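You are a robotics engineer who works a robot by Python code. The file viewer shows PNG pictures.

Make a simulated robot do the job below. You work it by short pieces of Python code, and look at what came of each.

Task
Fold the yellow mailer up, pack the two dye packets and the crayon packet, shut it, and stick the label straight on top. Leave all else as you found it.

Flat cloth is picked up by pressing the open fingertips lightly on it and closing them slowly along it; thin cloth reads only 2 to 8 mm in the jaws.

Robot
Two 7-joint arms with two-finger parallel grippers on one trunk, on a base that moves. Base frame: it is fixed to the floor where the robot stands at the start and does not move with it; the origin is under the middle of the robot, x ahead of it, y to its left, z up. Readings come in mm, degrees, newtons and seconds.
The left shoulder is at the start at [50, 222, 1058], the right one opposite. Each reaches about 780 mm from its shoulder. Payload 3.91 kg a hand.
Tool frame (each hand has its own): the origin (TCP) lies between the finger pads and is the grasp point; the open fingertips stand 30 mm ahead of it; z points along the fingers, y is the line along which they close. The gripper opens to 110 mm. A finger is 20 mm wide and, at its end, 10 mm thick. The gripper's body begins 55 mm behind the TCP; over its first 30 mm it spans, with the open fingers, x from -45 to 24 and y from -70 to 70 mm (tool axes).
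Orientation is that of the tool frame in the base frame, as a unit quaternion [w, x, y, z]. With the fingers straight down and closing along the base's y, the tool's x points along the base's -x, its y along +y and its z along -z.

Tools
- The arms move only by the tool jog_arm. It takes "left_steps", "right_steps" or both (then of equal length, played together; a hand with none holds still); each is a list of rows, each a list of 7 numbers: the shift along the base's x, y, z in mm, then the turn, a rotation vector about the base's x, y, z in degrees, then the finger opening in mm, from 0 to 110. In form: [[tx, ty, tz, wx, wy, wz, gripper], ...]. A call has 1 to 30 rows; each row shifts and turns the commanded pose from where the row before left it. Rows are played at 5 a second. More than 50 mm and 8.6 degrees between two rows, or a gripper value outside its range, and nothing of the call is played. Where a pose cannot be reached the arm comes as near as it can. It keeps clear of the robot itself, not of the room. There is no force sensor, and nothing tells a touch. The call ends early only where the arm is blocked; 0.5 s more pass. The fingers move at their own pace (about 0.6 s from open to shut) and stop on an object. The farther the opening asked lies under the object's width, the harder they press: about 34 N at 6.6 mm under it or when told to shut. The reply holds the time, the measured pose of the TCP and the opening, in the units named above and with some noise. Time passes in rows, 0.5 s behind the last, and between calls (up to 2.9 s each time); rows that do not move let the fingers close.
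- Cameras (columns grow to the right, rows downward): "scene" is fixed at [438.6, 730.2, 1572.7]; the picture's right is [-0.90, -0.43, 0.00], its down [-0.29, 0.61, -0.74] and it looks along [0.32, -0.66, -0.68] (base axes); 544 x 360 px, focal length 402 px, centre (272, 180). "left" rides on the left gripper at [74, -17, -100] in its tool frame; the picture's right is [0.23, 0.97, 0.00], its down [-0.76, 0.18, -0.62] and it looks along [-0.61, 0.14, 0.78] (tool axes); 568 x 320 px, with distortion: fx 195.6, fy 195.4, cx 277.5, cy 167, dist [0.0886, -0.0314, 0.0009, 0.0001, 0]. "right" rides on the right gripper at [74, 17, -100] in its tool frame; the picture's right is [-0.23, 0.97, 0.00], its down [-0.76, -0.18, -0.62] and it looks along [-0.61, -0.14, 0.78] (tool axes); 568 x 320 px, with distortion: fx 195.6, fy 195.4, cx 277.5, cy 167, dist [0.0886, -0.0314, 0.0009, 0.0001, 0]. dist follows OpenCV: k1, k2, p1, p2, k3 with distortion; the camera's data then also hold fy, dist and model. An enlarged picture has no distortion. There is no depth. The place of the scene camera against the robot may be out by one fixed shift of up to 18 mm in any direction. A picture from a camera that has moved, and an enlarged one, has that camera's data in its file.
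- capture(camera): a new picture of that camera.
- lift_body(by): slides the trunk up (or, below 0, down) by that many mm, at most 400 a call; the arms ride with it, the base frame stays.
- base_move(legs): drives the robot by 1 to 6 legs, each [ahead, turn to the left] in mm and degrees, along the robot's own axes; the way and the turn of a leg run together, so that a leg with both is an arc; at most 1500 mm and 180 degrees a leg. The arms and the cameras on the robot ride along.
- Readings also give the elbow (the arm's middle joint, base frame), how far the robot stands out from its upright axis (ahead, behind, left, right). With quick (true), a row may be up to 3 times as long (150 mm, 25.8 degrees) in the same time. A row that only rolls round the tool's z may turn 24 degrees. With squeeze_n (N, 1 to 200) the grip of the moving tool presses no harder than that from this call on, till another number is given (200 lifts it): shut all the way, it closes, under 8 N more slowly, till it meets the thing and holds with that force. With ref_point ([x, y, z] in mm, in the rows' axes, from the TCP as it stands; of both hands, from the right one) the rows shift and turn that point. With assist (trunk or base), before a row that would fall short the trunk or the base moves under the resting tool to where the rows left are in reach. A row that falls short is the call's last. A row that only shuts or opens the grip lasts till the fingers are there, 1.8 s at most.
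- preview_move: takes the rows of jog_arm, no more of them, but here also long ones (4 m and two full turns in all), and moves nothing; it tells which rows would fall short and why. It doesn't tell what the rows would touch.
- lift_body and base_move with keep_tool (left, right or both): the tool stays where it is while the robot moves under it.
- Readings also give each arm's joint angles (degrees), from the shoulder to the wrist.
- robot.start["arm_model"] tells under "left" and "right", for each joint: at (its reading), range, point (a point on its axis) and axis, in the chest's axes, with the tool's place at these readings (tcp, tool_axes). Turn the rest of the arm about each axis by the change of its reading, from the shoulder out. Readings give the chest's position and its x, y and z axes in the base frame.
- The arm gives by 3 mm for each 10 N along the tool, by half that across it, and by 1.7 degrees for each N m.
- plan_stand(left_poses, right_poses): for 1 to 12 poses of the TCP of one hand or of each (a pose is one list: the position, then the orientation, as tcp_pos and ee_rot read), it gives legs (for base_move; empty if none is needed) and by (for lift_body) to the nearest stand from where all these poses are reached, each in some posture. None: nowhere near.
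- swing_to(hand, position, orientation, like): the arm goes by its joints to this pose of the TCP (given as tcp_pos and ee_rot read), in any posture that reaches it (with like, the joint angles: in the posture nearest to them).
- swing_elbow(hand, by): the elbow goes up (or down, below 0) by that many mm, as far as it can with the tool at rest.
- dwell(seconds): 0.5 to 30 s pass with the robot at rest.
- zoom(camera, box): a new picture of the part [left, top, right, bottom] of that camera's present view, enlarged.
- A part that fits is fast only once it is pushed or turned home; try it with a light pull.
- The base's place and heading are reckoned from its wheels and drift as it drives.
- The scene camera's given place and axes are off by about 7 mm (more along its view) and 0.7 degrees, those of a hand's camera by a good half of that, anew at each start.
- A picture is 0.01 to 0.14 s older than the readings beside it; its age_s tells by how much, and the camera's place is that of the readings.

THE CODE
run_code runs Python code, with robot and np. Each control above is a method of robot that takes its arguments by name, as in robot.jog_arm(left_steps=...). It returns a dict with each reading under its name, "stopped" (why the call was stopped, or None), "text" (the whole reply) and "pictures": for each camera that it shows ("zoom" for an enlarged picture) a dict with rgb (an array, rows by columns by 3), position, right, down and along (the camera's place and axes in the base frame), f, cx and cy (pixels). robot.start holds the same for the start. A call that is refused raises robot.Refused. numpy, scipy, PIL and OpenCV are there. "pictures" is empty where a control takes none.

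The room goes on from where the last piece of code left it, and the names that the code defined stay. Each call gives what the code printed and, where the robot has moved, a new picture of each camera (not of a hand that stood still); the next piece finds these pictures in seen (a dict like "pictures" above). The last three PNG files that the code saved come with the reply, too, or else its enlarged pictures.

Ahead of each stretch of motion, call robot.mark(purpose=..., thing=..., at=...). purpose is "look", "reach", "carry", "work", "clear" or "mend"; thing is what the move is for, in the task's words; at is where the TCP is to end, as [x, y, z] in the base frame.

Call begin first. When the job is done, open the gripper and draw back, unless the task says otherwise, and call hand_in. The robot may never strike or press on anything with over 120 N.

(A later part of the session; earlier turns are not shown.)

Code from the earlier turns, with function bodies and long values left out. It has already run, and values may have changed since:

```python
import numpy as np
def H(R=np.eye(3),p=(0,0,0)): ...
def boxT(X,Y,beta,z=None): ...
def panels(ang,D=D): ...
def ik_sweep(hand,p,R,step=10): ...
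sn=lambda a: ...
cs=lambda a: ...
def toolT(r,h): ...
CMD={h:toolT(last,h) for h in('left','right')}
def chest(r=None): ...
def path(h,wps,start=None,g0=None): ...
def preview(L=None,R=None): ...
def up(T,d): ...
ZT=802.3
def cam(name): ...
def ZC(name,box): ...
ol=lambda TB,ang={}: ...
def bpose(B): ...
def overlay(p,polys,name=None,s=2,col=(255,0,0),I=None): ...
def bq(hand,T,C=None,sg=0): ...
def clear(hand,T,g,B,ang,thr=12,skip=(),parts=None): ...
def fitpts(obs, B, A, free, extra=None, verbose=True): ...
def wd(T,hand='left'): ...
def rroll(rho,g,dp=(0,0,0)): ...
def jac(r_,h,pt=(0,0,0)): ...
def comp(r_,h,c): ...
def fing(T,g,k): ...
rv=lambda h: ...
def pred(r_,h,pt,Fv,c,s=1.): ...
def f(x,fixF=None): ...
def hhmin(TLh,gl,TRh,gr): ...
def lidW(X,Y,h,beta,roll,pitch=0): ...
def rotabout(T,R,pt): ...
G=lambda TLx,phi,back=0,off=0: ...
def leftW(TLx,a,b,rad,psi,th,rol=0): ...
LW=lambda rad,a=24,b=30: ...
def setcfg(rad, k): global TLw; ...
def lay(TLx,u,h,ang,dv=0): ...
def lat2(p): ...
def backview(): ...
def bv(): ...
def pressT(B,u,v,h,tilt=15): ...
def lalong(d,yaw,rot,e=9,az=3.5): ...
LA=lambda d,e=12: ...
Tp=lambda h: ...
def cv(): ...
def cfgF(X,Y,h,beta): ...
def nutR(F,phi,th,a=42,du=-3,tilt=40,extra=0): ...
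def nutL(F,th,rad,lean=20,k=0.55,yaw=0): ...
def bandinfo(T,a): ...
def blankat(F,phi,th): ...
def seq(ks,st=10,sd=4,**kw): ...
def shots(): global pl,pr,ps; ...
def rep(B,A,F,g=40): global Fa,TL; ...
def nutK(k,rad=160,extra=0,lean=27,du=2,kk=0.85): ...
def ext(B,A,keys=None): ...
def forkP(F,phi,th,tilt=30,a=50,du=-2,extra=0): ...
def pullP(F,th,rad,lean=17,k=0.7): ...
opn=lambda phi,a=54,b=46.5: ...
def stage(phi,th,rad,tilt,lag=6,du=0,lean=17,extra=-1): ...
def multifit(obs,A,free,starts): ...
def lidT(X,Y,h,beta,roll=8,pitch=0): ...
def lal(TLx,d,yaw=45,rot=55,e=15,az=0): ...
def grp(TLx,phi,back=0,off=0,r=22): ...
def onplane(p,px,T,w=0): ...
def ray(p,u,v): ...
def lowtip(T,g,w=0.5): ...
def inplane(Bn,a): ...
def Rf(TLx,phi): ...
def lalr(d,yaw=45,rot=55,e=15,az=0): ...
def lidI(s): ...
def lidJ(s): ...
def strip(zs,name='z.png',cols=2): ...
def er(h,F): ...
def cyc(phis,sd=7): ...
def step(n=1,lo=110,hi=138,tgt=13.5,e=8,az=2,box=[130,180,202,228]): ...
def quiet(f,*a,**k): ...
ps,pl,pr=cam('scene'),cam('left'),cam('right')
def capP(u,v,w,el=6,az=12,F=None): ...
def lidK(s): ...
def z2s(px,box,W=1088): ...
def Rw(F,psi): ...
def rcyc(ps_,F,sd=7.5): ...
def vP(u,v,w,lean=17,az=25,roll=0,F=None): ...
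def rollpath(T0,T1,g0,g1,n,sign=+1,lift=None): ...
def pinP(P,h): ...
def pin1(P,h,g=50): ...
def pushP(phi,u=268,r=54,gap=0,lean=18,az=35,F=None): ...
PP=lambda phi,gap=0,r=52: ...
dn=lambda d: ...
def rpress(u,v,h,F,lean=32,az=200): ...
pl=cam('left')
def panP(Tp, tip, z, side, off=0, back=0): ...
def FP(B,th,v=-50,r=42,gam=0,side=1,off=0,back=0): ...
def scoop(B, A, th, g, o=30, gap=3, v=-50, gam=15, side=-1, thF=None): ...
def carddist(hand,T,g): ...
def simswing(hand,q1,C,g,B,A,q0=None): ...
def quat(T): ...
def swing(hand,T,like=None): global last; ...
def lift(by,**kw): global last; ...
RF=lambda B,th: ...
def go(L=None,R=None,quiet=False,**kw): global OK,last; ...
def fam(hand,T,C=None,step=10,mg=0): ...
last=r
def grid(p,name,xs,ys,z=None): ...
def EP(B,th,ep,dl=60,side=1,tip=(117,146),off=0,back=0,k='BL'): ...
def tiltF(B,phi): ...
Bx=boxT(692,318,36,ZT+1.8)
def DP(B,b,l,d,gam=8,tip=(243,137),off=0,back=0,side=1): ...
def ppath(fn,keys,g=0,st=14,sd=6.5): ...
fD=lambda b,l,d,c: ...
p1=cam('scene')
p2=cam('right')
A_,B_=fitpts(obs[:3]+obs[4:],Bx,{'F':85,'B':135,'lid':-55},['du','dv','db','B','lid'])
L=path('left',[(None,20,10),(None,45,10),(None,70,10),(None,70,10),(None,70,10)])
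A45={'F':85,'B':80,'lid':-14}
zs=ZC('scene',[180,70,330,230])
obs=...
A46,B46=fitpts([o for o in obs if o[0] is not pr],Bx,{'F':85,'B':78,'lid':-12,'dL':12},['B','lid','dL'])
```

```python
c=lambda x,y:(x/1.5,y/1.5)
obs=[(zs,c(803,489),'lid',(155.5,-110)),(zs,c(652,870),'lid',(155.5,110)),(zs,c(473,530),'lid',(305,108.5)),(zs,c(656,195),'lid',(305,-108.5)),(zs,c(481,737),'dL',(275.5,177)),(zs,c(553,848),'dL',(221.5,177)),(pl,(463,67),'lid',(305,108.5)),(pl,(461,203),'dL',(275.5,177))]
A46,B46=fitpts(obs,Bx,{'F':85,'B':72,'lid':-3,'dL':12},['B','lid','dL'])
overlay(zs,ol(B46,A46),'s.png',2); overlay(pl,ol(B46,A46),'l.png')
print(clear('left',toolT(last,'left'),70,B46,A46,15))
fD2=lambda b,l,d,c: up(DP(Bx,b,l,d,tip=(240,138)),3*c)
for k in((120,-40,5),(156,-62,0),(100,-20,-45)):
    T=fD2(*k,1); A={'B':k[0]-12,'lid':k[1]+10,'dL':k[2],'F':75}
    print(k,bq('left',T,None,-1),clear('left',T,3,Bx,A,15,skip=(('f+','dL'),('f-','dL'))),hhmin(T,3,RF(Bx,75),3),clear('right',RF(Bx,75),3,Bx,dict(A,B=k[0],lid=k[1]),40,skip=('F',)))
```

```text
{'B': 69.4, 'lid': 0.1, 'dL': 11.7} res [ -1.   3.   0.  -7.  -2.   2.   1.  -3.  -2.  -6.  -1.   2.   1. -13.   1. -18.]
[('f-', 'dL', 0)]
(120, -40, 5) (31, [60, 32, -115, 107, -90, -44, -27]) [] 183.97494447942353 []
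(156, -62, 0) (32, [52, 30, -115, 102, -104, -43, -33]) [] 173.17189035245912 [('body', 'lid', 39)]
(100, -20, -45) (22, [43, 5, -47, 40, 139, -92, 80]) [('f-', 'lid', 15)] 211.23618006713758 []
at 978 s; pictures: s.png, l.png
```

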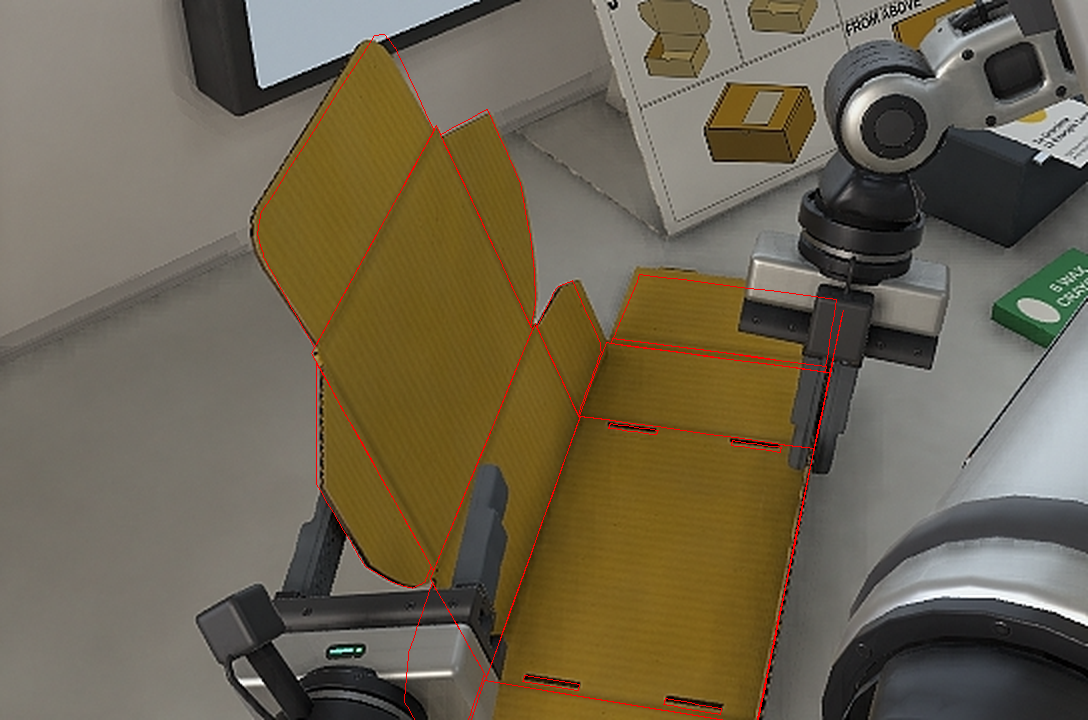

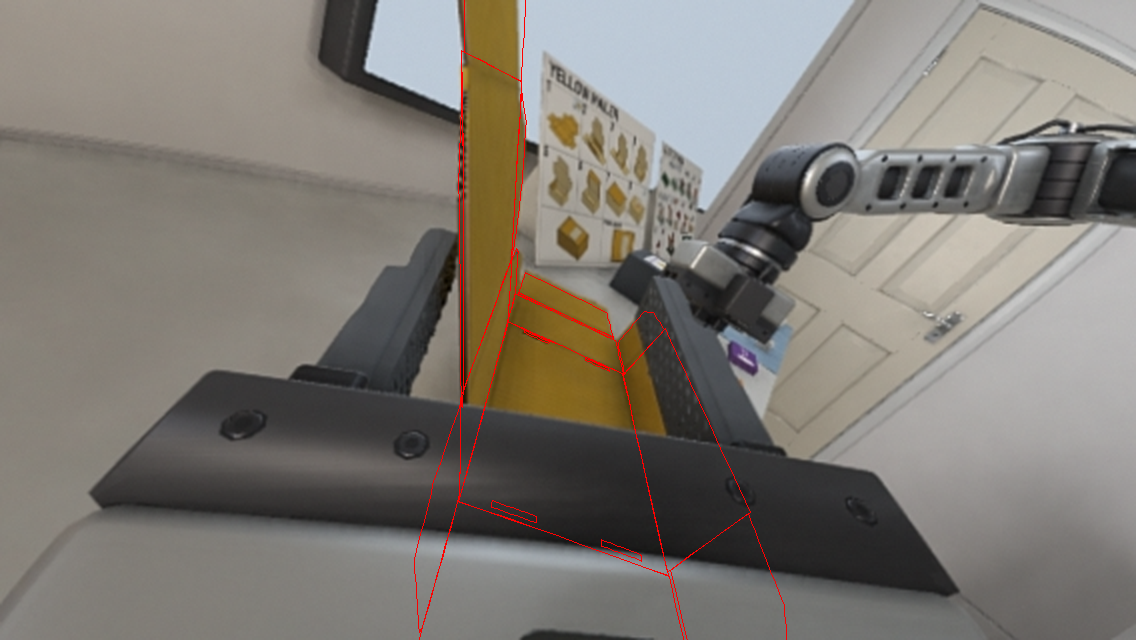

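```python
fE=lambda b,l,d: DP(Bx,b,l,d,tip=(240,138))
L0=path('left',[(fE(69.5,0,10),30,9,4),(fE(69.5,0,10),12,9),(None,0,9),(None,0,9)])
K=[(69.5,0,10),(110,-30,5),(151,-70,0),(151,-70,-1),(138,-62,-30),(128,-52,-58),(128,-52,-59),(105,-30,-30),(90,-14,-6)]
for k in K[4:6]: print(bq('left',fE(*k),None,-1),clear('left',fE(*k),3,Bx,{'B':k[0],'lid':k[1],'dL':k[2]},15,skip=(('f+','dL'),('f-','dL'))))
L1=L0+ppath(fE,K[:4]);L2=ppath(fE,K[3:]); print(len(L1),len(L2)); preview(L1,None); preview(L1+L2,None)
robot.mark(purpose='work',thing='back wall of the yellow mailer',at=fE(*K[2])[:3,3].tolist())
go(L1,None); print(er('left',Bx),er('right',Bx)); p1=cam('scene'); p2=cam('right')
A45={'F':85,'B':145,'lid':-66,'dL':0}
overlay(p1,ol(Bx,A45),'l.png'); overlay(p2,ol(Bx,A45),'r.png')
```

```text
(32, [20, 12, -39, 70, 131, -70, 86]) []
None [('wrist', 'table', 5)]
17 20
preview 17 rows: every row is in reach
preview 37 rows: left hand would fall short: row 14, 15 (row 14: the arm is stretched; short by 8.0 mm and 6.0 degrees; another posture of the arm reaches the last pose; with assist the robot looks for a place from which the rows are in reach)
left tcp [746.1 203.8 933. ] err [ 3.2  2.1 12.7] rot err [-1.3 -1.4  0.5] grip 1.9 q [54.9, 30.6, -114.2, 101.0, -103.9, -44.1, -18.0]
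right tcp [693.7 -44.4 880.4] err [ 0.  -2.1  1.1] rot err [-0.4  0.2  0. ] grip 2.7 q [60.7, 80.2, -89.5, 115.8, 86.7, -58.6, -78.6]
t 982.3 chest [408.3, 302.9, 1215.1] stopped None
(array([ 3.6,  1.3, 12.7]), array([-1.6, -1. ,  0.5]), 1.9) (array([-0.4, -2. ,  1.1]), array([-0.3,  0.3,  0. ]), 2.7)
at 983 s; pictures: scene, left, l.png, r.png
```

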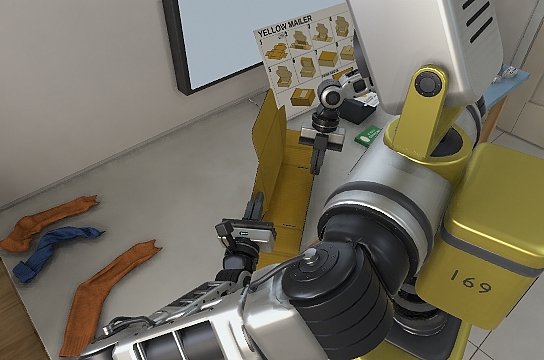

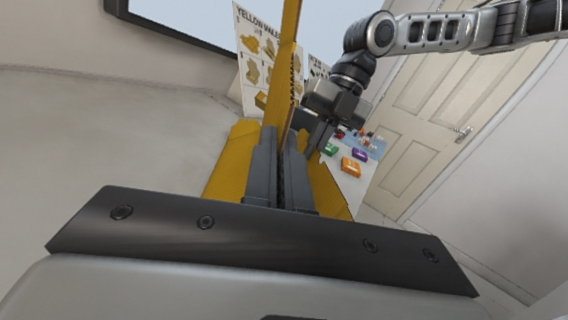

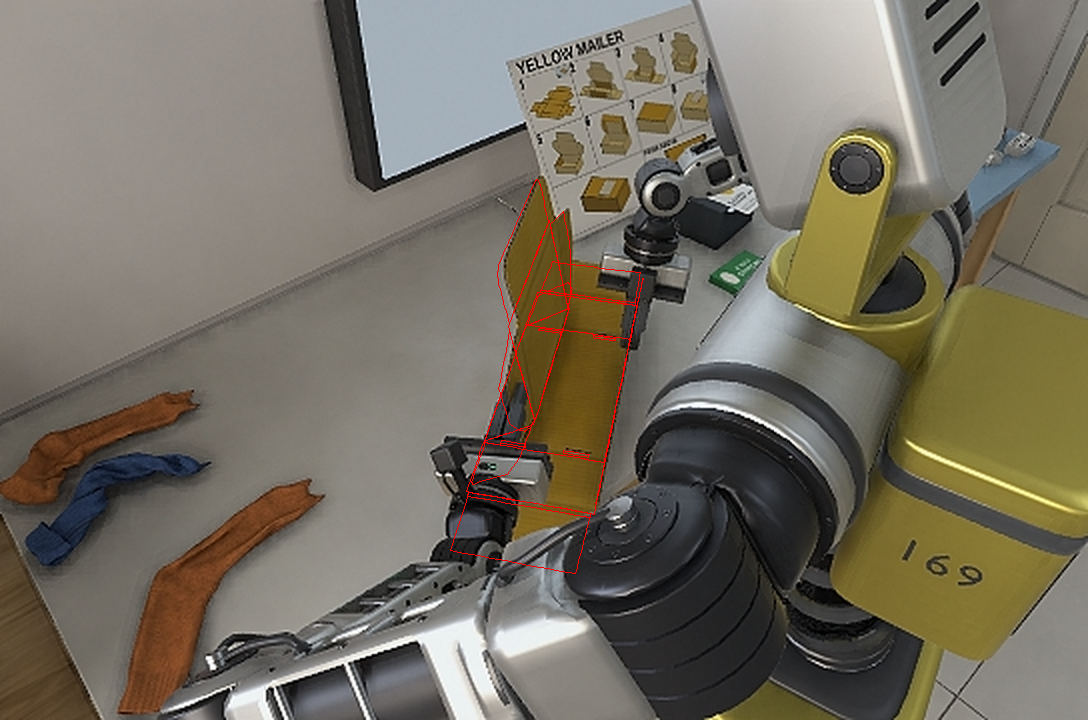

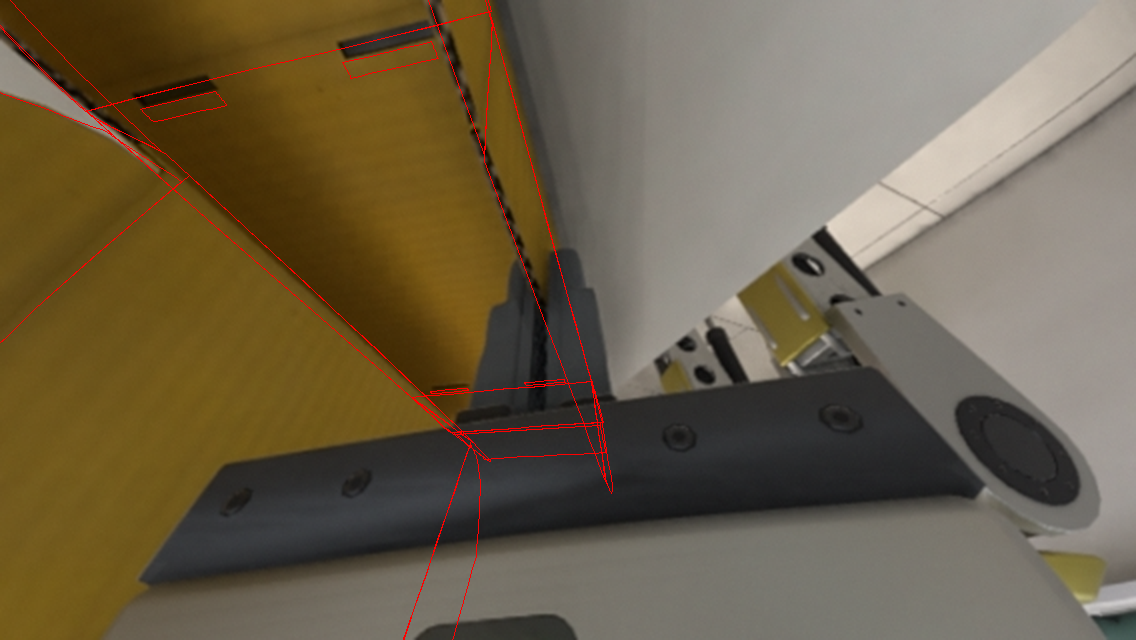

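```python
for k in((130,-35,-20),(122,-26,-56),(128,-28,-56),(105,-22,-30)):
    T=fE(*k); print(k,round(wd(T)),bq('left',T,None,-1),clear('left',T,3,Bx,{'B':k[0],'lid':k[1],'dL':k[2]},25,skip=(('f+','dL'),('f-','dL'))),clear('right',RF(Bx,85),3,Bx,{'B':k[0],'lid':k[1],'F':85},40,skip=('F',)))
K=[(151,-70,-1),(130,-42,-15),(122,-26,-56),(122,-26,-57),(105,-22,-30),(90,-14,-6)]
L2=ppath(fE,K); print(len(L2)); preview(L2,None)
```

```text
(130, -35, -20) 437 (24, [70, 27, -123, 92, -130, -46, 7]) [] [('body', 'lid', 38), ('body', 'dR', 39)]
(122, -26, -56) 555 (22, [47, 5, -56, 46, 133, -93, 75]) [] []
(128, -28, -56) 542 (25, [45, 7, -56, 53, 130, -89, 75]) [] [('body', 'lid', 30), ('body', 'dR', 32)]
(105, -22, -30) 500 (25, [30, 17, -47, 71, 138, -66, 83]) [] []
20
preview 20 rows: every row is in reach
at 984 s; pictures: scene
```

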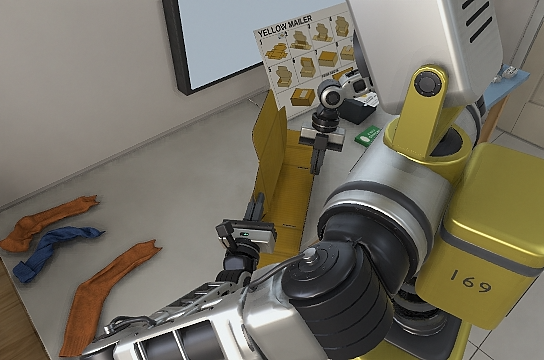

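```python
robot.mark(purpose='work',thing='left dust flap of the yellow mailer',at=fE(*K[-1])[:3,3].tolist())
go(L2,None); print(er('left',Bx),er('right',Bx))
if OK:
    robot.mark(purpose='clear',thing='left dust flap of the yellow mailer',at=(CMD['left']@H(np.eye(3),(0,0,-55)))[:3,3].tolist())
    L=path('left',[(None,20,10),(None,45,10),(CMD['left']@H(np.eye(3),(0,0,-55)),60,14)]); go(L,None)
shots(); A45={'F':85,'B':88,'lid':-14}
zs=ZC('scene',[180,70,330,230])
overlay(zs,ol(Bx,A45),'s.png'); overlay(pl,ol(Bx,A45),'l.png'); overlay(pr,ol(Bx,A45),'r.png')
```

```text
left tcp [821.  220.9 959.6] err [-0.2  0.5  1.5] rot err [-0.5  0.   0.2] grip 2.1 q [66.2, 31.5, -116.5, 92.3, -115.0, -45.4, 12.6]
right tcp [693.7 -42.4 880.4] err [ 0.  -0.1  1.1] rot err [ 0.1  0.1 -0.1] grip 2.7 q [60.5, 80.3, -89.5, 115.7, 87.2, -58.0, -78.8]
t 988.4 chest [409.1, 302.8, 1215.8] stopped None
(array([-0.1,  0.5,  1.5]), array([-0.5,  0.1,  0.2]), 2.1) (array([ 0. , -0.1,  1.1]), array([ 0.1,  0.1, -0.1]), 2.7)
left tcp [811.7 274.  948.5] err [-0.3  0.1 -0.8] rot err [ 0.1  0.  -0. ] grip 60.3 q [67.1, 39.4, -120.5, 95.9, -120.1, -49.1, 15.1]
right tcp [693.9 -42.4 880.4] err [ 0.2 -0.1  1.1] rot err [0.1 0.1 0. ] grip 2.7 q [60.5, 80.2, -89.5, 115.8, 87.0, -58.1, -78.8]
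t 990.6 chest [409.2, 302.8, 1215.8] stopped None
at 991 s; pictures: scene, left, s.png, l.png, r.png
```

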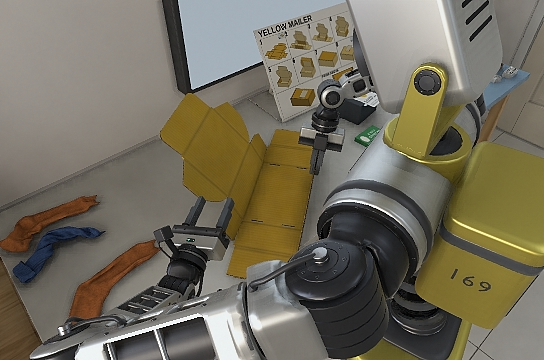

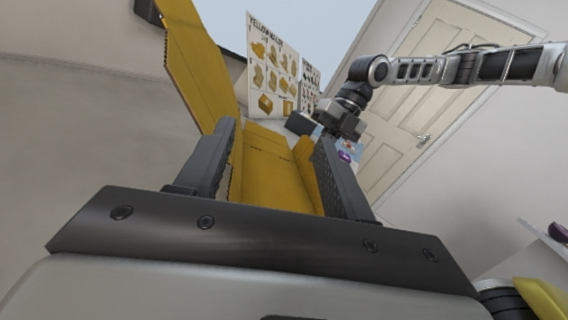

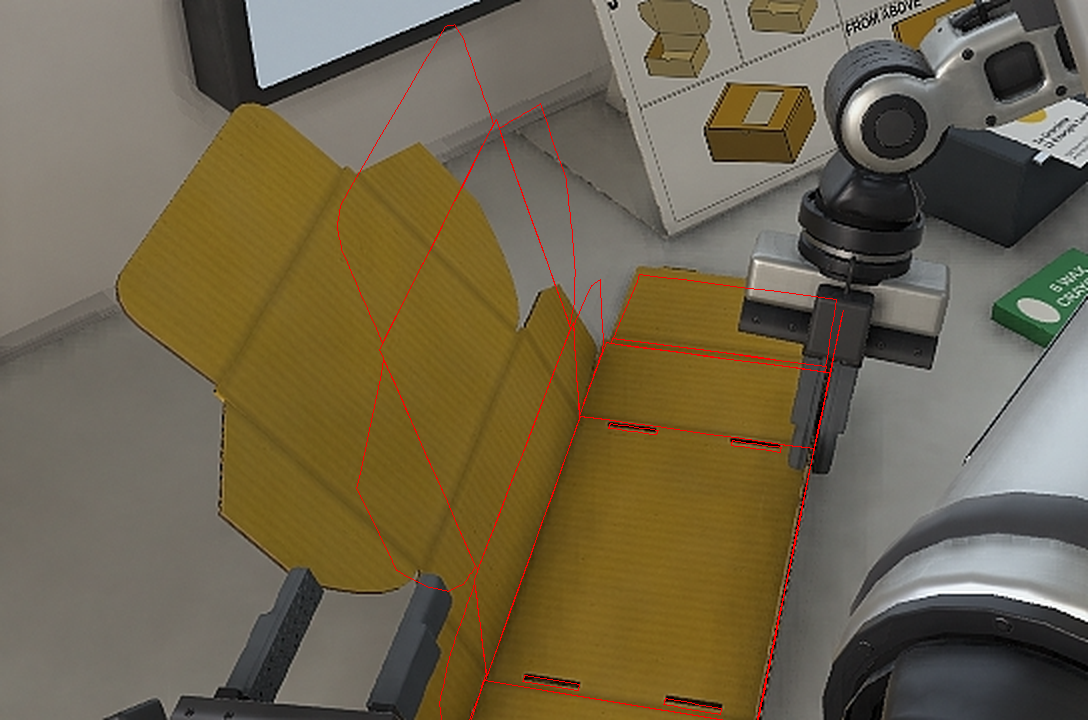

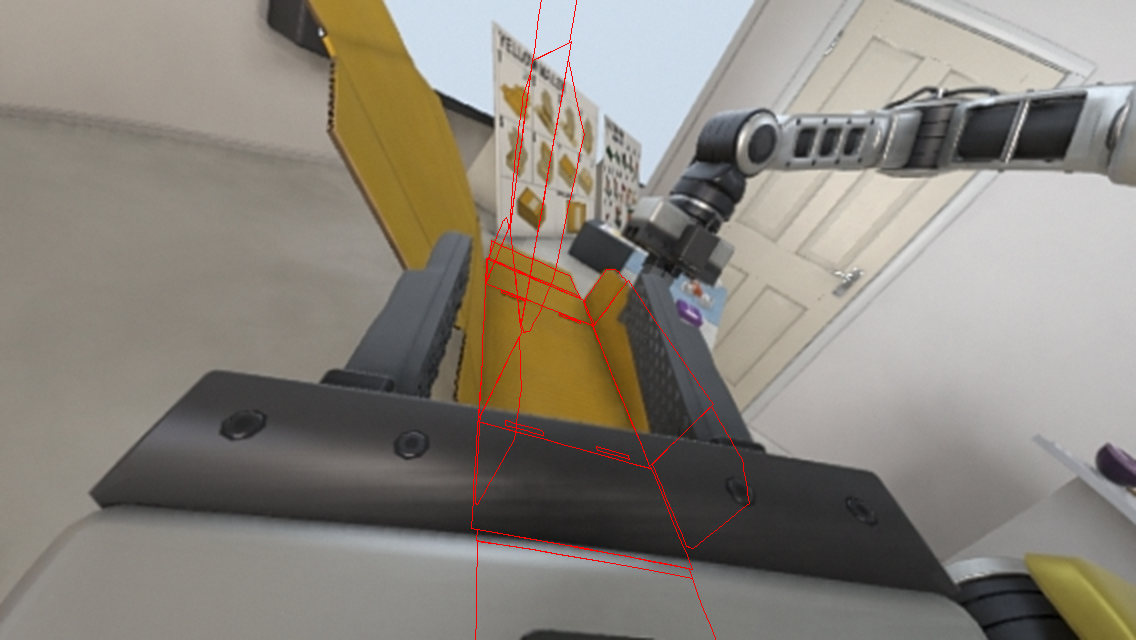

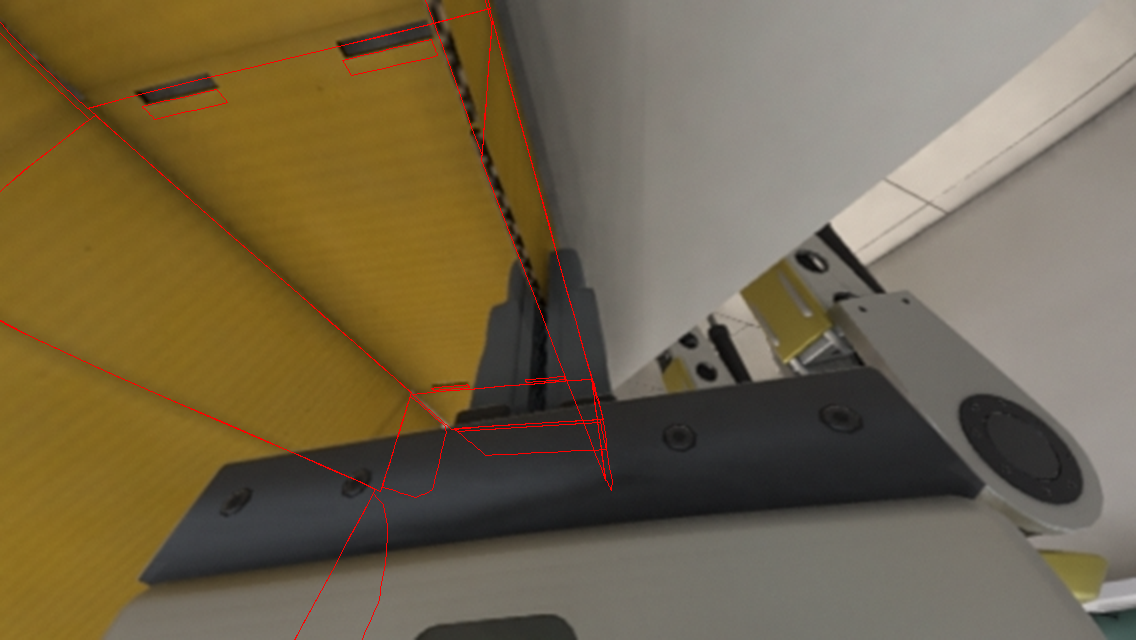

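```python
shots(); zs=ZC('scene',[150,70,330,250])
A47={'F':85,'B':64,'lid':-26,'dL':-3}
overlay(zs,ol(Bx,A47),'s.png'); overlay(pl,ol(Bx,A47),'l.png')
```

```text
at 991 s; pictures: r.png, s.png, l.png
```

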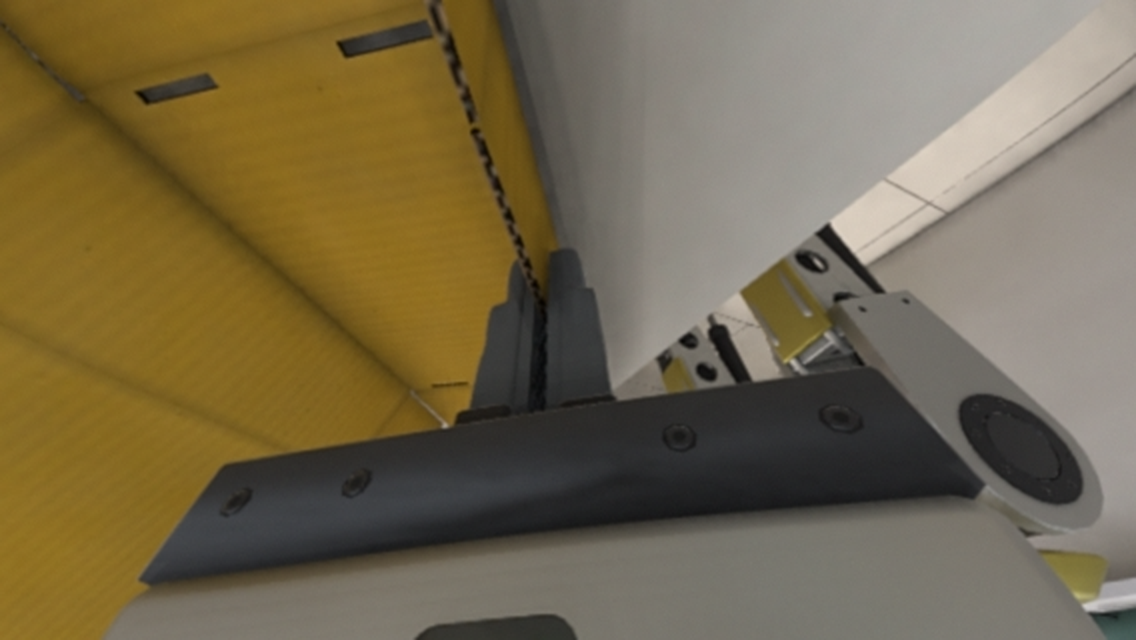

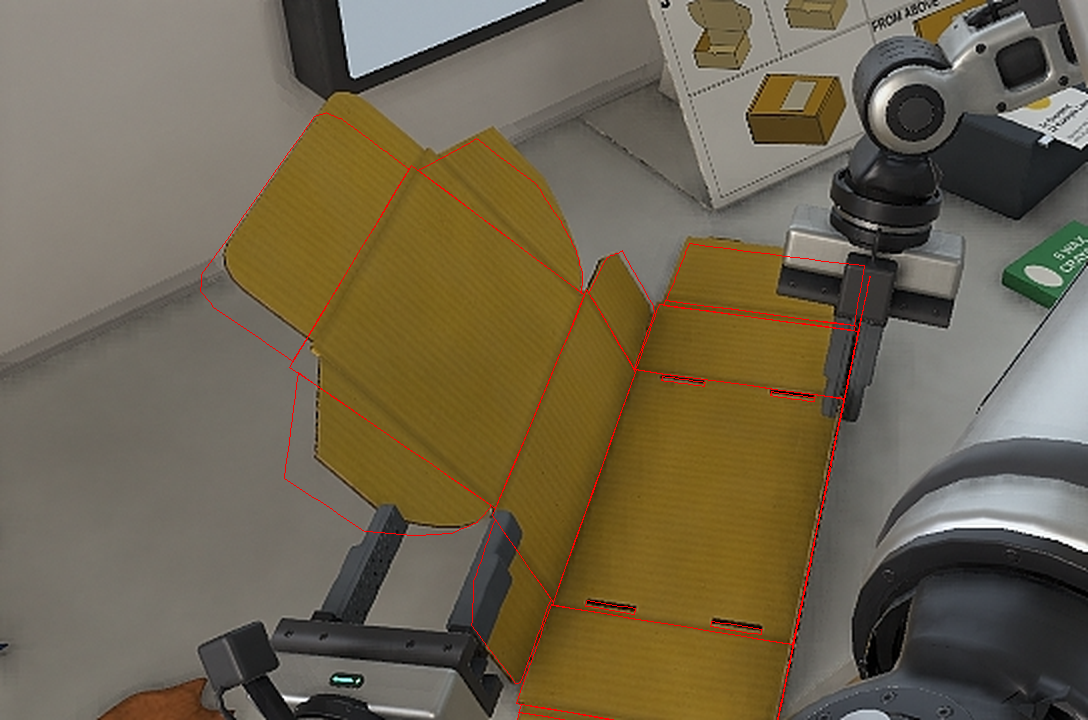

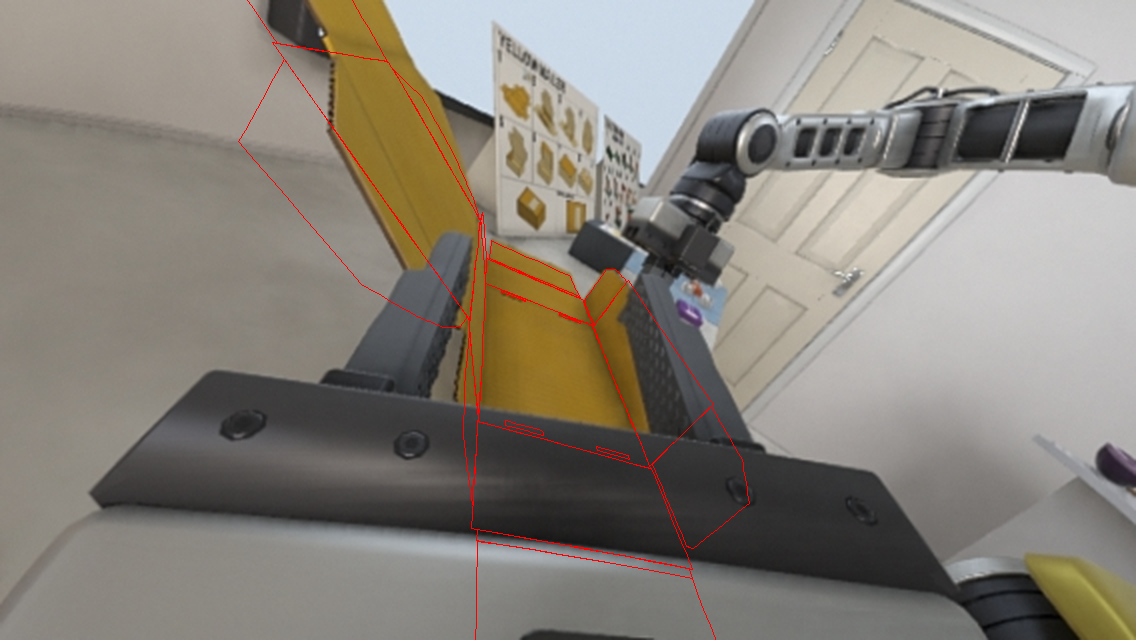

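```python
obs=[(zs,(582,290),'lid',(155.5,-110)),(zs,(491,510),'lid',(155.5,110)),(zs,(311,348),'lid',(305,108.5)),(zs,(430,149),'lid',(305,-108.5)),(zs,(316,456),'dL',(275.5,177)),(zs,(493,127),'dR',(275.5,-177)),(zs,(226,262),'tk',(370,99)),(zs,(347,93),'tk',(370,-99)),(pl,(324,40),'lid',(305,108.5)),(pl,(330,132),'dL',(275.5,177))]
A47,B47=fitpts(obs,Bx,{'F':85,'B':64,'lid':-15,'dL':5},['B','lid','dL','dR','tk'])
def LP(B,b,l,tau=25,tip=(292,80),off=0,back=0):
    return panP(B@panels({'B':b,'lid':l})['lid'][0],tip,(-sn(tau),-cs(tau)),1,off,back)
Bw=boxT(665,368,15,ZT+1.8)
for B_,b,l in((Bx,A47['B'],A47['lid']),(Bx,87,-15),(Bw,87,-15),(Bw,87,-25)):
  for tau in(25,35):
    T=LP(B_,b,l,tau); A=dict(A47,B=b,lid=l)
    print(tau,round(wd(T)),bq('left',T,None,-1),clear('left',T,3,B_,A,20,parts=('body','hous','cam','wrist')))
for th in(133,145): print(bq('right',RF(Bx,th),None,-1),bq('right',RF(Bw,th),None,-1),clear('right',RF(Bx,th),3,Bx,dict(A47,F=th),20,skip=('F',)))
print(bq('right',RF(Bw,82),None,-1))
```

```text
{'B': 65.2, 'lid': -19.4, 'dL': 6.7, 'dR': -0.7, 'tk': -3.8} res [  6.   4.   7.   0.   0.   2.   2.  -1.  -1.  -0.  -1.  -1.  -1.   7.   2.  -3.  -1. -16.  -1. -22.]
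25 526 (25, [63, 19, -76, 61, 139, -47, 142]) [('body', 'dL', 11)]
35 547 (25, [67, 13, -75, 50, 133, -60, 146]) []
25 416 (20, [101, 21, -126, 98, -114, -11, 47]) [('body', 'dL', 11)]
35 428 (18, [97, 22, -115, 94, 137, -15, 154]) []
25 501 (35, [67, 20, -74, 71, 128, -55, 127]) [('body', 'dL', 11)]
35 509 (34, [76, 18, -83, 68, 129, -58, 131]) []
25 539 (29, [68, 13, -74, 54, 135, -64, 127]) [('body', 'dL', 11)]
35 552 (27, [76, 9, -83, 48, 136, -70, 128]) []
(19, [78, 36, -118, 64, 117, -96, -82]) (27, [80, 42, -119, 79, 128, -81, -60]) []
(11, [74, -10, 128, 40, -138, -103, -124]) (19, [77, 31, -127, 60, 141, -92, -69]) [('f-', 'base', 16), ('f-', 'table', 18), ('body', 'base', 13), ('body', 'B', 0), ('body', 'eBR', 12), ('body', 'table', 15), ('hous', 'B', 0), ('hous', 'eBR', 1), ('hous', 'lid', 0), ('hous', 'dR', 1), ('wrist', 'B', 13), ('wrist', 'eBR', 16), ('wrist', 'lid', 0), ('wrist', 'dR', 1)]
(9, [85, 75, -125, 135, 56, -47, -22])
at 991 s; pictures: none, as the robot has not moved
```

```python
def bqn(hand,T,q0,C=None):
    C=chest() if C is None else C; Tl=np.linalg.inv(C)@T
    o=[k for k in ik_sweep(hand,Tl[:3,3],Tl[:3,:3],6) if np.abs(k[1]-np.array(q0)).max()<75]
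    if not o: return None
    b_=max(o,key=lambda k:k[0]); return int(b_[0]),b_[1].round().astype(int).tolist()
for B_ in(Bx,boxT(680,335,32,ZT+1.8),boxT(670,350,30,ZT+1.8)):
    print(bpose(B_))
    for b,l in((42,0),(45,-5),(50,-10)):
        T=LP(B_,b,l,25); A=dict(A47,B=b,lid=l,F=145)
        print('  ',b,l,round(wd(T)),bqn('left',T,[65,15,-90,50,150,-60,120]),clear('right',RF(B_,145),3,B_,A,14,skip=('F',)),round(hhmin(T,3,RF(B_,145),3)))
    print('  ',bqn('right',RF(B_,145),[75,35,-115,55,120,-100,-80]))
    ext(B_,A47,['iL'])
print(last['left_joint angles'])
```

```text
[692.  318.   36.  804.1]
   42 0 565 (31, [59, 9, -62, 39, 131, -61, 138]) [('body', 'base', 13), ('body', 'B', 13)] 158
   45 -5 569 (31, [60, 8, -62, 37, 132, -63, 138]) [('body', 'base', 13), ('body', 'B', 10)] 158
   50 -10 563 (31, [59, 10, -62, 41, 132, -61, 140]) [('body', 'base', 13), ('body', 'B', 6), ('hous', 'B', 13), ('hous', 'eBR', 14), ('hous', 'lid', 12), ('hous', 'dR', 13), ('wrist', 'lid', 12), ('wrist', 'dR', 12)] 156
   (9, [76, 19, -137, 40, 135, -104, -93])
iL [470.  439.  804.1] [632.1 586.3 804.1]
[680.  335.   32.  804.1]
   42 0 582 (21, [59, -1, -33, 23, 103, -77, 134]) [('body', 'base', 13), ('body', 'B', 13)] 158
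   45 -5 585 (15, [60, -4, -21, 18, 92, -80, 133]) [('body', 'base', 13), ('body', 'B', 10)] 158
   50 -10 579 (25, [61, 3, -50, 27, 121, -73, 136]) [('body', 'base', 13), ('body', 'B', 6), ('hous', 'B', 13), ('hous', 'eBR', 14), ('hous', 'lid', 12), ('hous', 'dR', 13), ('wrist', 'lid', 12), ('wrist', 'dR', 12)] 156
   (12, [76, 23, -131, 46, 133, -103, -85])
iL [471.4 468.2 804.1] [634.8 610.1 804.1]
[670.  350.   30.  804.1]
   42 0 587 (10, [64, -4, -21, 12, 92, -82, 128]) [('body', 'base', 13), ('body', 'B', 13)] 158
   45 -5 590 None [('body', 'base', 13), ('body', 'B', 10)] 158
   50 -10 584 (17, [60, -4, -15, 20, 86, -84, 133]) [('body', 'base', 13), ('body', 'B', 6), ('hous', 'B', 13), ('hous', 'eBR', 14), ('hous', 'lid', 12), ('hous', 'dR', 13), ('wrist', 'lid', 12), ('wrist', 'dR', 12)] 156
   (14, [77, 23, -131, 51, 135, -100, -81])
iL [468.5 489.1 804.1] [632.2 628.  804.1]
[67.1, 39.4, -120.5, 95.9, -120.1, -49.1, 15.1]
at 991 s; pictures: none, as the robot has not moved
```

```python
Tg=LP(Bx,A47['B'],A47['lid']); Tpre=LP(Bx,A47['B'],A47['lid'],back=50)
fam('left',Tpre,mg=15,step=15)
Tl_=np.linalg.inv(chest())@Tpre
q1=min([k[1] for k in ik_sweep('left',Tl_[:3,3],Tl_[:3,:3],5)],key=lambda q:np.abs(q-np.array([75,25,-100,60,-20,45,-50])).sum()); print(q1)
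simswing('left',q1,chest(),60,Bx,A47)
```

```text
17 [39, -5, -1, 66, 68, -89, 153] [252, 195, -218]
17 [39, -5, -1, 66, -112, 89, -27] [252, 195, -218]
16 [40, 3, -14, 66, 80, -81, 155] [256, 232, -215]
25 [40, 3, -14, 66, -100, 81, -25] [256, 232, -215]
16 [43, 10, -27, 66, 93, -73, 156] [263, 267, -204]
33 [43, 10, -27, 66, -87, 73, -24] [263, 267, -204]
17 [47, 17, -41, 66, 106, -65, 154] [273, 297, -184]
40 [47, 17, -41, 66, -74, 65, -26] [273, 297, -184]
21 [54, 22, -55, 66, 120, -57, 151] [284, 321, -157]
45 [54, 22, -55, 66, -60, 57, -29] [284, 321, -157]
27 [62, 26, -71, 66, 136, -51, 144] [296, 336, -125]
49 [62, 26, -71, 66, -44, 51, -36] [296, 336, -125]
50 [70, 27, -88, 66, -25, 46, -45] [308, 342, -91]
42 [79, 27, -105, 66, -4, 44, -56] [319, 338, -55]
26 [88, 23, -121, 66, 17, 45, -68] [329, 325, -22]
[ 73.5  27.4 -93.6  66.1 -18.2  45.  -48.3]
0.0 [648. 561. 950.] low 866 card 543 [('f-', 'dL', 16)]
0.1 [694. 577. 933.] low 872 card 527 [('f+', 'dL', 22), ('f-', 'dL', 21)]
0.2 [731. 595. 917.] low 866 card 518 [('f+', 'dL', 5)]
0.3 [759. 612. 904.] low 861 card 519 []
0.4 [777. 624. 894.] low 859 card 522 []
0.5 [788. 629. 890.] low 857 card 523 []
0.6 [793. 627. 892.] low 855 card 520 [('body', 'dL', 28)]
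0.7 [793. 618. 902.] low 862 card 514 [('body', 'dL', 26)]
0.8 [792. 604. 923.] low 880 card 509 [('f+', 'dL', 26)]
0.9 [790. 589. 955.] low 907 card 508 [('f+', 'lid', 16), ('f+', 'dL', 4), ('f+', 'tk', 23)]
1.0 [787. 576. 998.] low 936 card 516 []
at 991 s; pictures: none, as the robot has not moved
```

```python
Tpre=LP(Bx,A47['B'],A47['lid'],back=70)
Tl_=np.linalg.inv(chest())@Tpre
q1=min([k[1] for k in ik_sweep('left',Tl_[:3,3],Tl_[:3,:3],5)],key=lambda q:np.abs(q-np.array([75,25,-100,60,-20,45,-50])).sum()); print(q1)
Tm=up(CMD['left']@H(np.eye(3),(0,0,-55)),70)
def iknear(hand,T,q,C=None):
    Tl_=np.linalg.inv(chest() if C is None else C)@T
    return min([k[1] for k in ik_sweep(hand,Tl_[:3,3],Tl_[:3,:3],4)],key=lambda a:np.abs(a-np.array(q)).sum())
q0=iknear('left',Tm,last['left_joint angles']); print(q0)
simswing('left',q1,chest(),60,Bx,A47,q0)
```

```text
[ 74.7  30.3 -94.6  67.6 -16.9  46.3 -49. ]
[  79.6   52.2 -127.3  109.6 -122.   -48.5   18.7]
0.0 [ 619.  606. 1012.] low 927 card 611 []
0.1 [668. 622. 989.] low 928 card 592 []
0.2 [708. 639. 968.] low 917 card 579 []
0.3 [738. 655. 949.] low 908 card 574 []
0.4 [760. 665. 934.] low 900 card 573 []
0.5 [773. 668. 923.] low 891 card 570 []
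0.6 [779. 663. 919.] low 883 card 562 []
0.7 [782. 650. 924.] low 884 card 552 []
0.8 [783. 632. 939.] low 896 card 541 []
0.9 [782. 612. 966.] low 919 card 534 [('f+', 'dL', 9)]
1.0 [ 781.  594. 1004.] low 942 card 535 []
at 991 s; pictures: none, as the robot has not moved
```

```python
Tpre=LP(Bx,A47['B'],A47['lid'],tip=(305,80),back=85)
q1=iknear('left',Tpre,[75,28,-95,62,-17,46,-49]); print(q1)
simswing('left',q1,chest(),60,Bx,A47,q0)
robot.mark(purpose='reach',thing='lid of the yellow mailer',at=Tg[:3,3].tolist())
go(path('left',[(Tm,50,25)]),None)
if OK: swing('left',Tpre,q1)
shots(); overlay(ps,ol(Bx,A47),'s.png'); overlay(pl,ol(Bx,A47),'l.png')
```

```text
[ 77.5  31.6 -96.7  66.5 -14.2  49.  -49.5]
0.0 [ 619.  606. 1012.] low 927 card 611 []
0.1 [669. 624. 988.] low 928 card 593 []
0.2 [710. 644. 967.] low 917 card 582 []
0.3 [741. 663. 948.] low 908 card 580 []
0.4 [762. 676. 933.] low 901 card 582 []
0.5 [774. 681. 924.] low 891 card 581 []
0.6 [781. 678. 921.] low 885 card 576 []
0.7 [784. 666. 928.] low 888 card 567 []
0.8 [784. 649. 947.] low 903 card 557 []
0.9 [785. 630. 976.] low 930 card 552 [('f+', 'dL', 27)]
1.0 [ 784.  613. 1017.] low 956 card 555 []
left tcp [ 803.4  328.2 1009.9] err [ 0.7  0.8 -0.6] rot err [-0.2 -0.1  0.2] grip 49.6 q [76.5, 53.6, -123.2, 109.5, -124.6, -46.9, 20.2]
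right tcp [693.9 -42.6 880.4] err [ 0.2 -0.3  1.1] rot err [0.1 0.1 0.1] grip 2.7 q [60.5, 80.2, -89.5, 115.8, 87.0, -58.1, -78.9]
t 992.2 chest [409.3, 302.8, 1215.8] stopped None
left tcp [ 957.8  271.2 1015.8] err [-0.9 -0.  -0.6] rot err [-0.2  0.1 -0.1] grip 49.6 q [75.8, 31.6, -93.4, 66.1, -17.4, 50.0, -47.7]
right tcp [693.9 -42.5 880.5] err [ 0.2 -0.2  1.2] rot err [0.1 0.1 0. ] grip 2.7 q [60.7, 80.3, -89.5, 115.9, 87.1, -58.2, -78.8]
t 995.3 chest [409.5, 302.9, 1214.4] stopped None
at 995 s; pictures: scene, left, r.png, s.png, l.png
```

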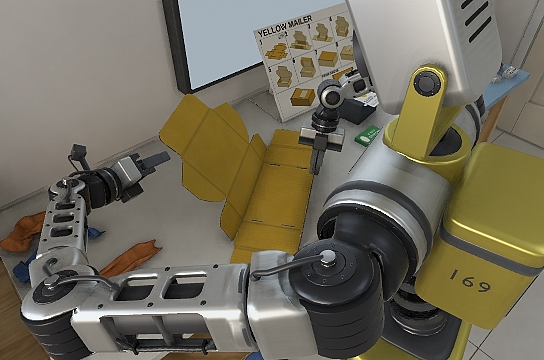

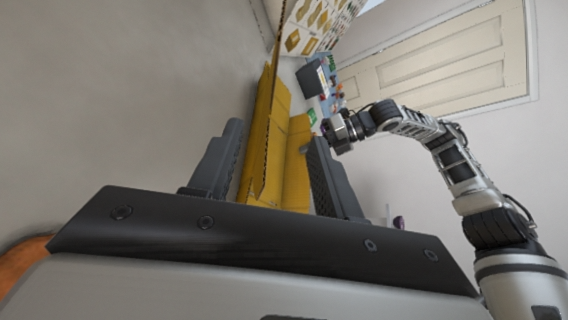

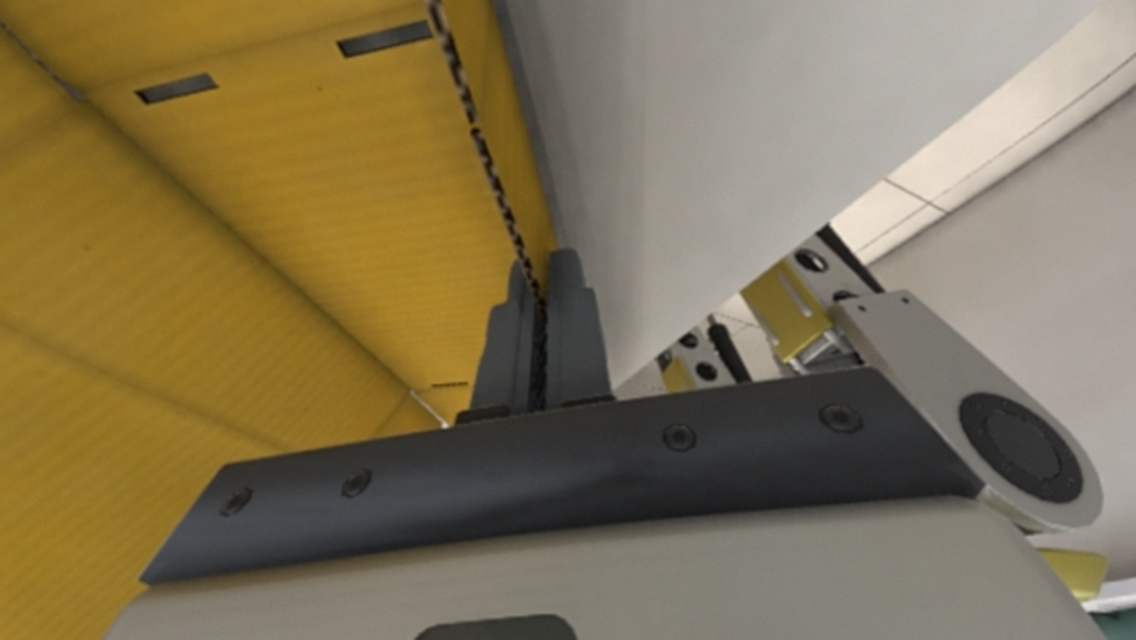

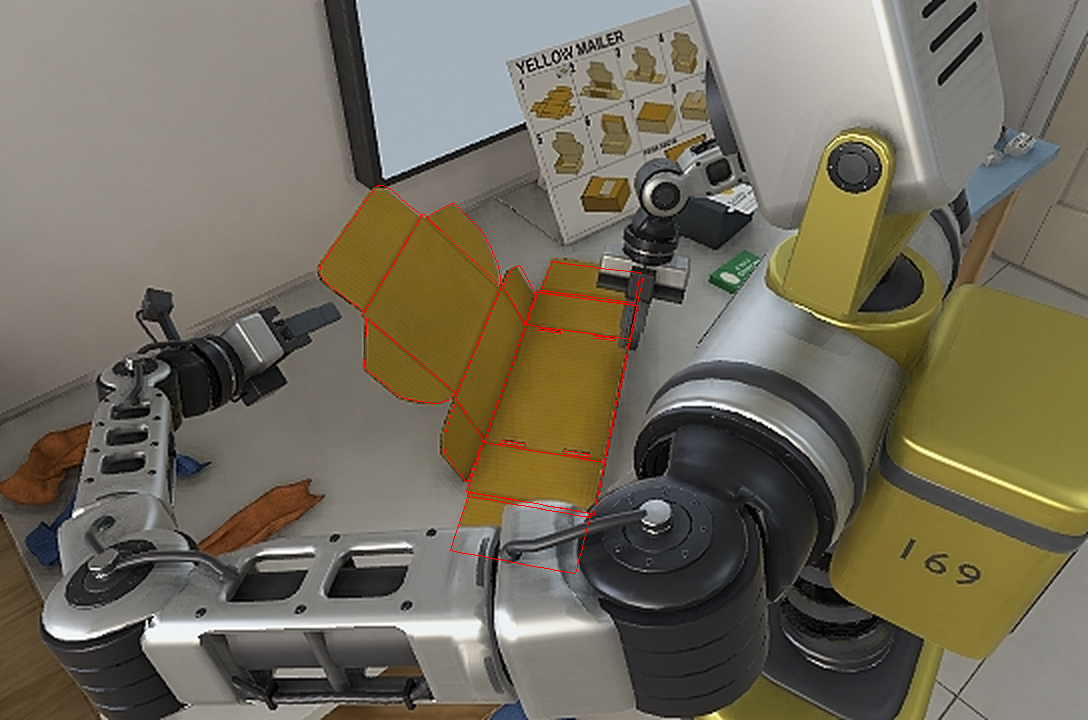

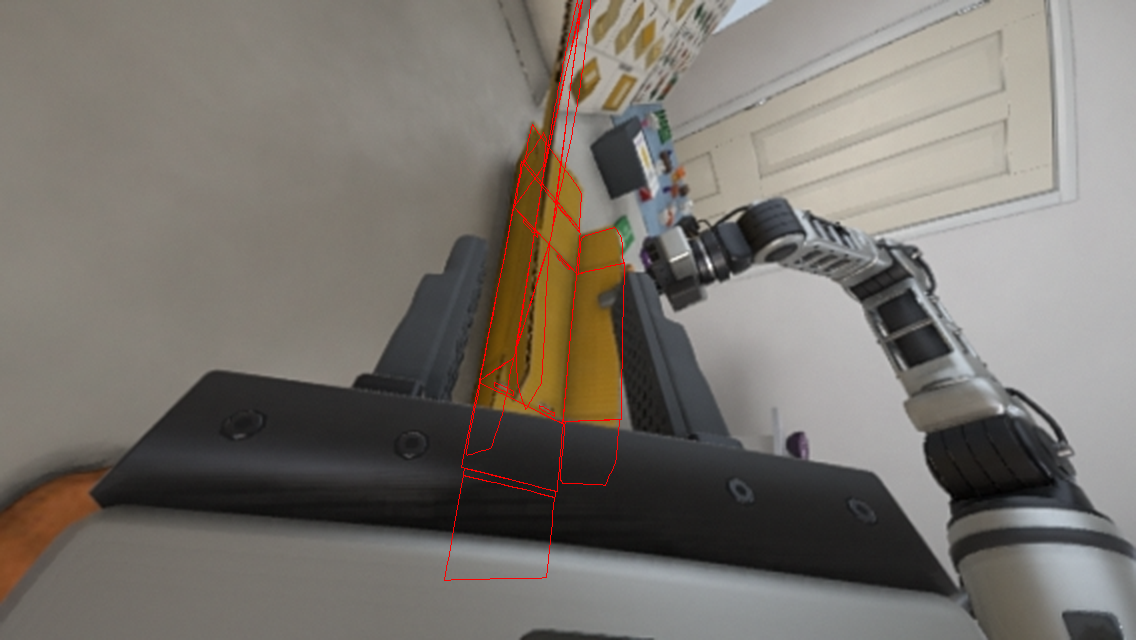

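```python
Tg=LP(Bx,64.5,-19,25)
L=path('left',[(LP(Bx,64.5,-19,25,back=45),36,15),(Tg,26,12),(Tg,10,9),(Tg,0,9),(Tg,0,9)]); go(L,None)
fL=lambda b,l: LP(Bx,b,l,25)
L=ppath(fL,[(64.5,-19),(43,0)],st=8); R=ppath(lambda th:RF(Bx,th),[(85,),(144,),(144.1,)],sd=6); preview(L,R)
if last['left_gripper_width']<3.5:
    robot.mark(purpose='work',thing='front wall of the yellow mailer',at=RF(Bx,144)[:3,3].tolist())
    go(L,R); print(er('left',Bx),er('right',Bx))
    p1=cam('scene'); p2=cam('left')
    if OK: go(None,ppath(lambda th:RF(Bx,th),[(144,),(84,)],sd=7.5))
    A_=dict(A47,B=43,lid=0,F=144); overlay(p1,ol(Bx,A_),'s.png'); overlay(p2,ol(Bx,A_),'l.png')
```

```text
left tcp [945.8 187.4 981.5] err [ 0.6 -1.3  1.1] rot err [ 0.1 -0.2  0.2] grip 2.7 q [71.6, 19.4, -92.9, 60.0, -19.2, 42.8, -48.3]
right tcp [693.9 -42.6 880.3] err [ 0.2 -0.3  1. ] rot err [0.1 0.1 0.1] grip 2.7 q [60.6, 80.3, -89.5, 115.9, 87.2, -58.2, -79.0]
t 998.2 chest [409.5, 302.8, 1214.4] stopped None
preview 11 rows: every row is in reach
left tcp [972. 194. 959.] err [-0.5 -1.3  0.6] rot err [-0.1 -0.1  0.1] grip 2.5 q [69.0, 12.5, -90.8, 42.3, -17.5, 53.8, -51.5]
right tcp [761.4 -26.9 849.6] err [ 1.1 -0.8  1.6] rot err [ 0.3 -0.9 -0.5] grip 2.7 q [65.1, 27.1, -96.7, 43.0, 102.2, -114.4, -85.3]
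t 1000.8 chest [407.9, 302.4, 1215.3] stopped None
(array([-0.8, -1.1,  0.6]), array([-0.1, -0.1,  0.1]), 2.5) (array([ 0.9, -1. ,  1.6]), array([ 0.1, -0.9, -0.5]), 2.7)
left tcp [972.1 193.6 958.5] err [-0.4 -1.7  0.1] rot err [-0.1  0.3 -0. ] grip 2.5 q [68.9, 12.4, -90.8, 42.0, -17.5, 54.0, -51.5]
right tcp [694.  -43.7 880.1] err [ 1.6 -1.   0.9] rot err [-0.1 -0.   0. ] grip 2.7 q [59.4, 80.8, -89.0, 116.4, 86.1, -56.7, -78.8]
t 1003.2 chest [409.7, 301.7, 1216.0] stopped None
at 1003 s; pictures: scene, left, s.png, l.png
```

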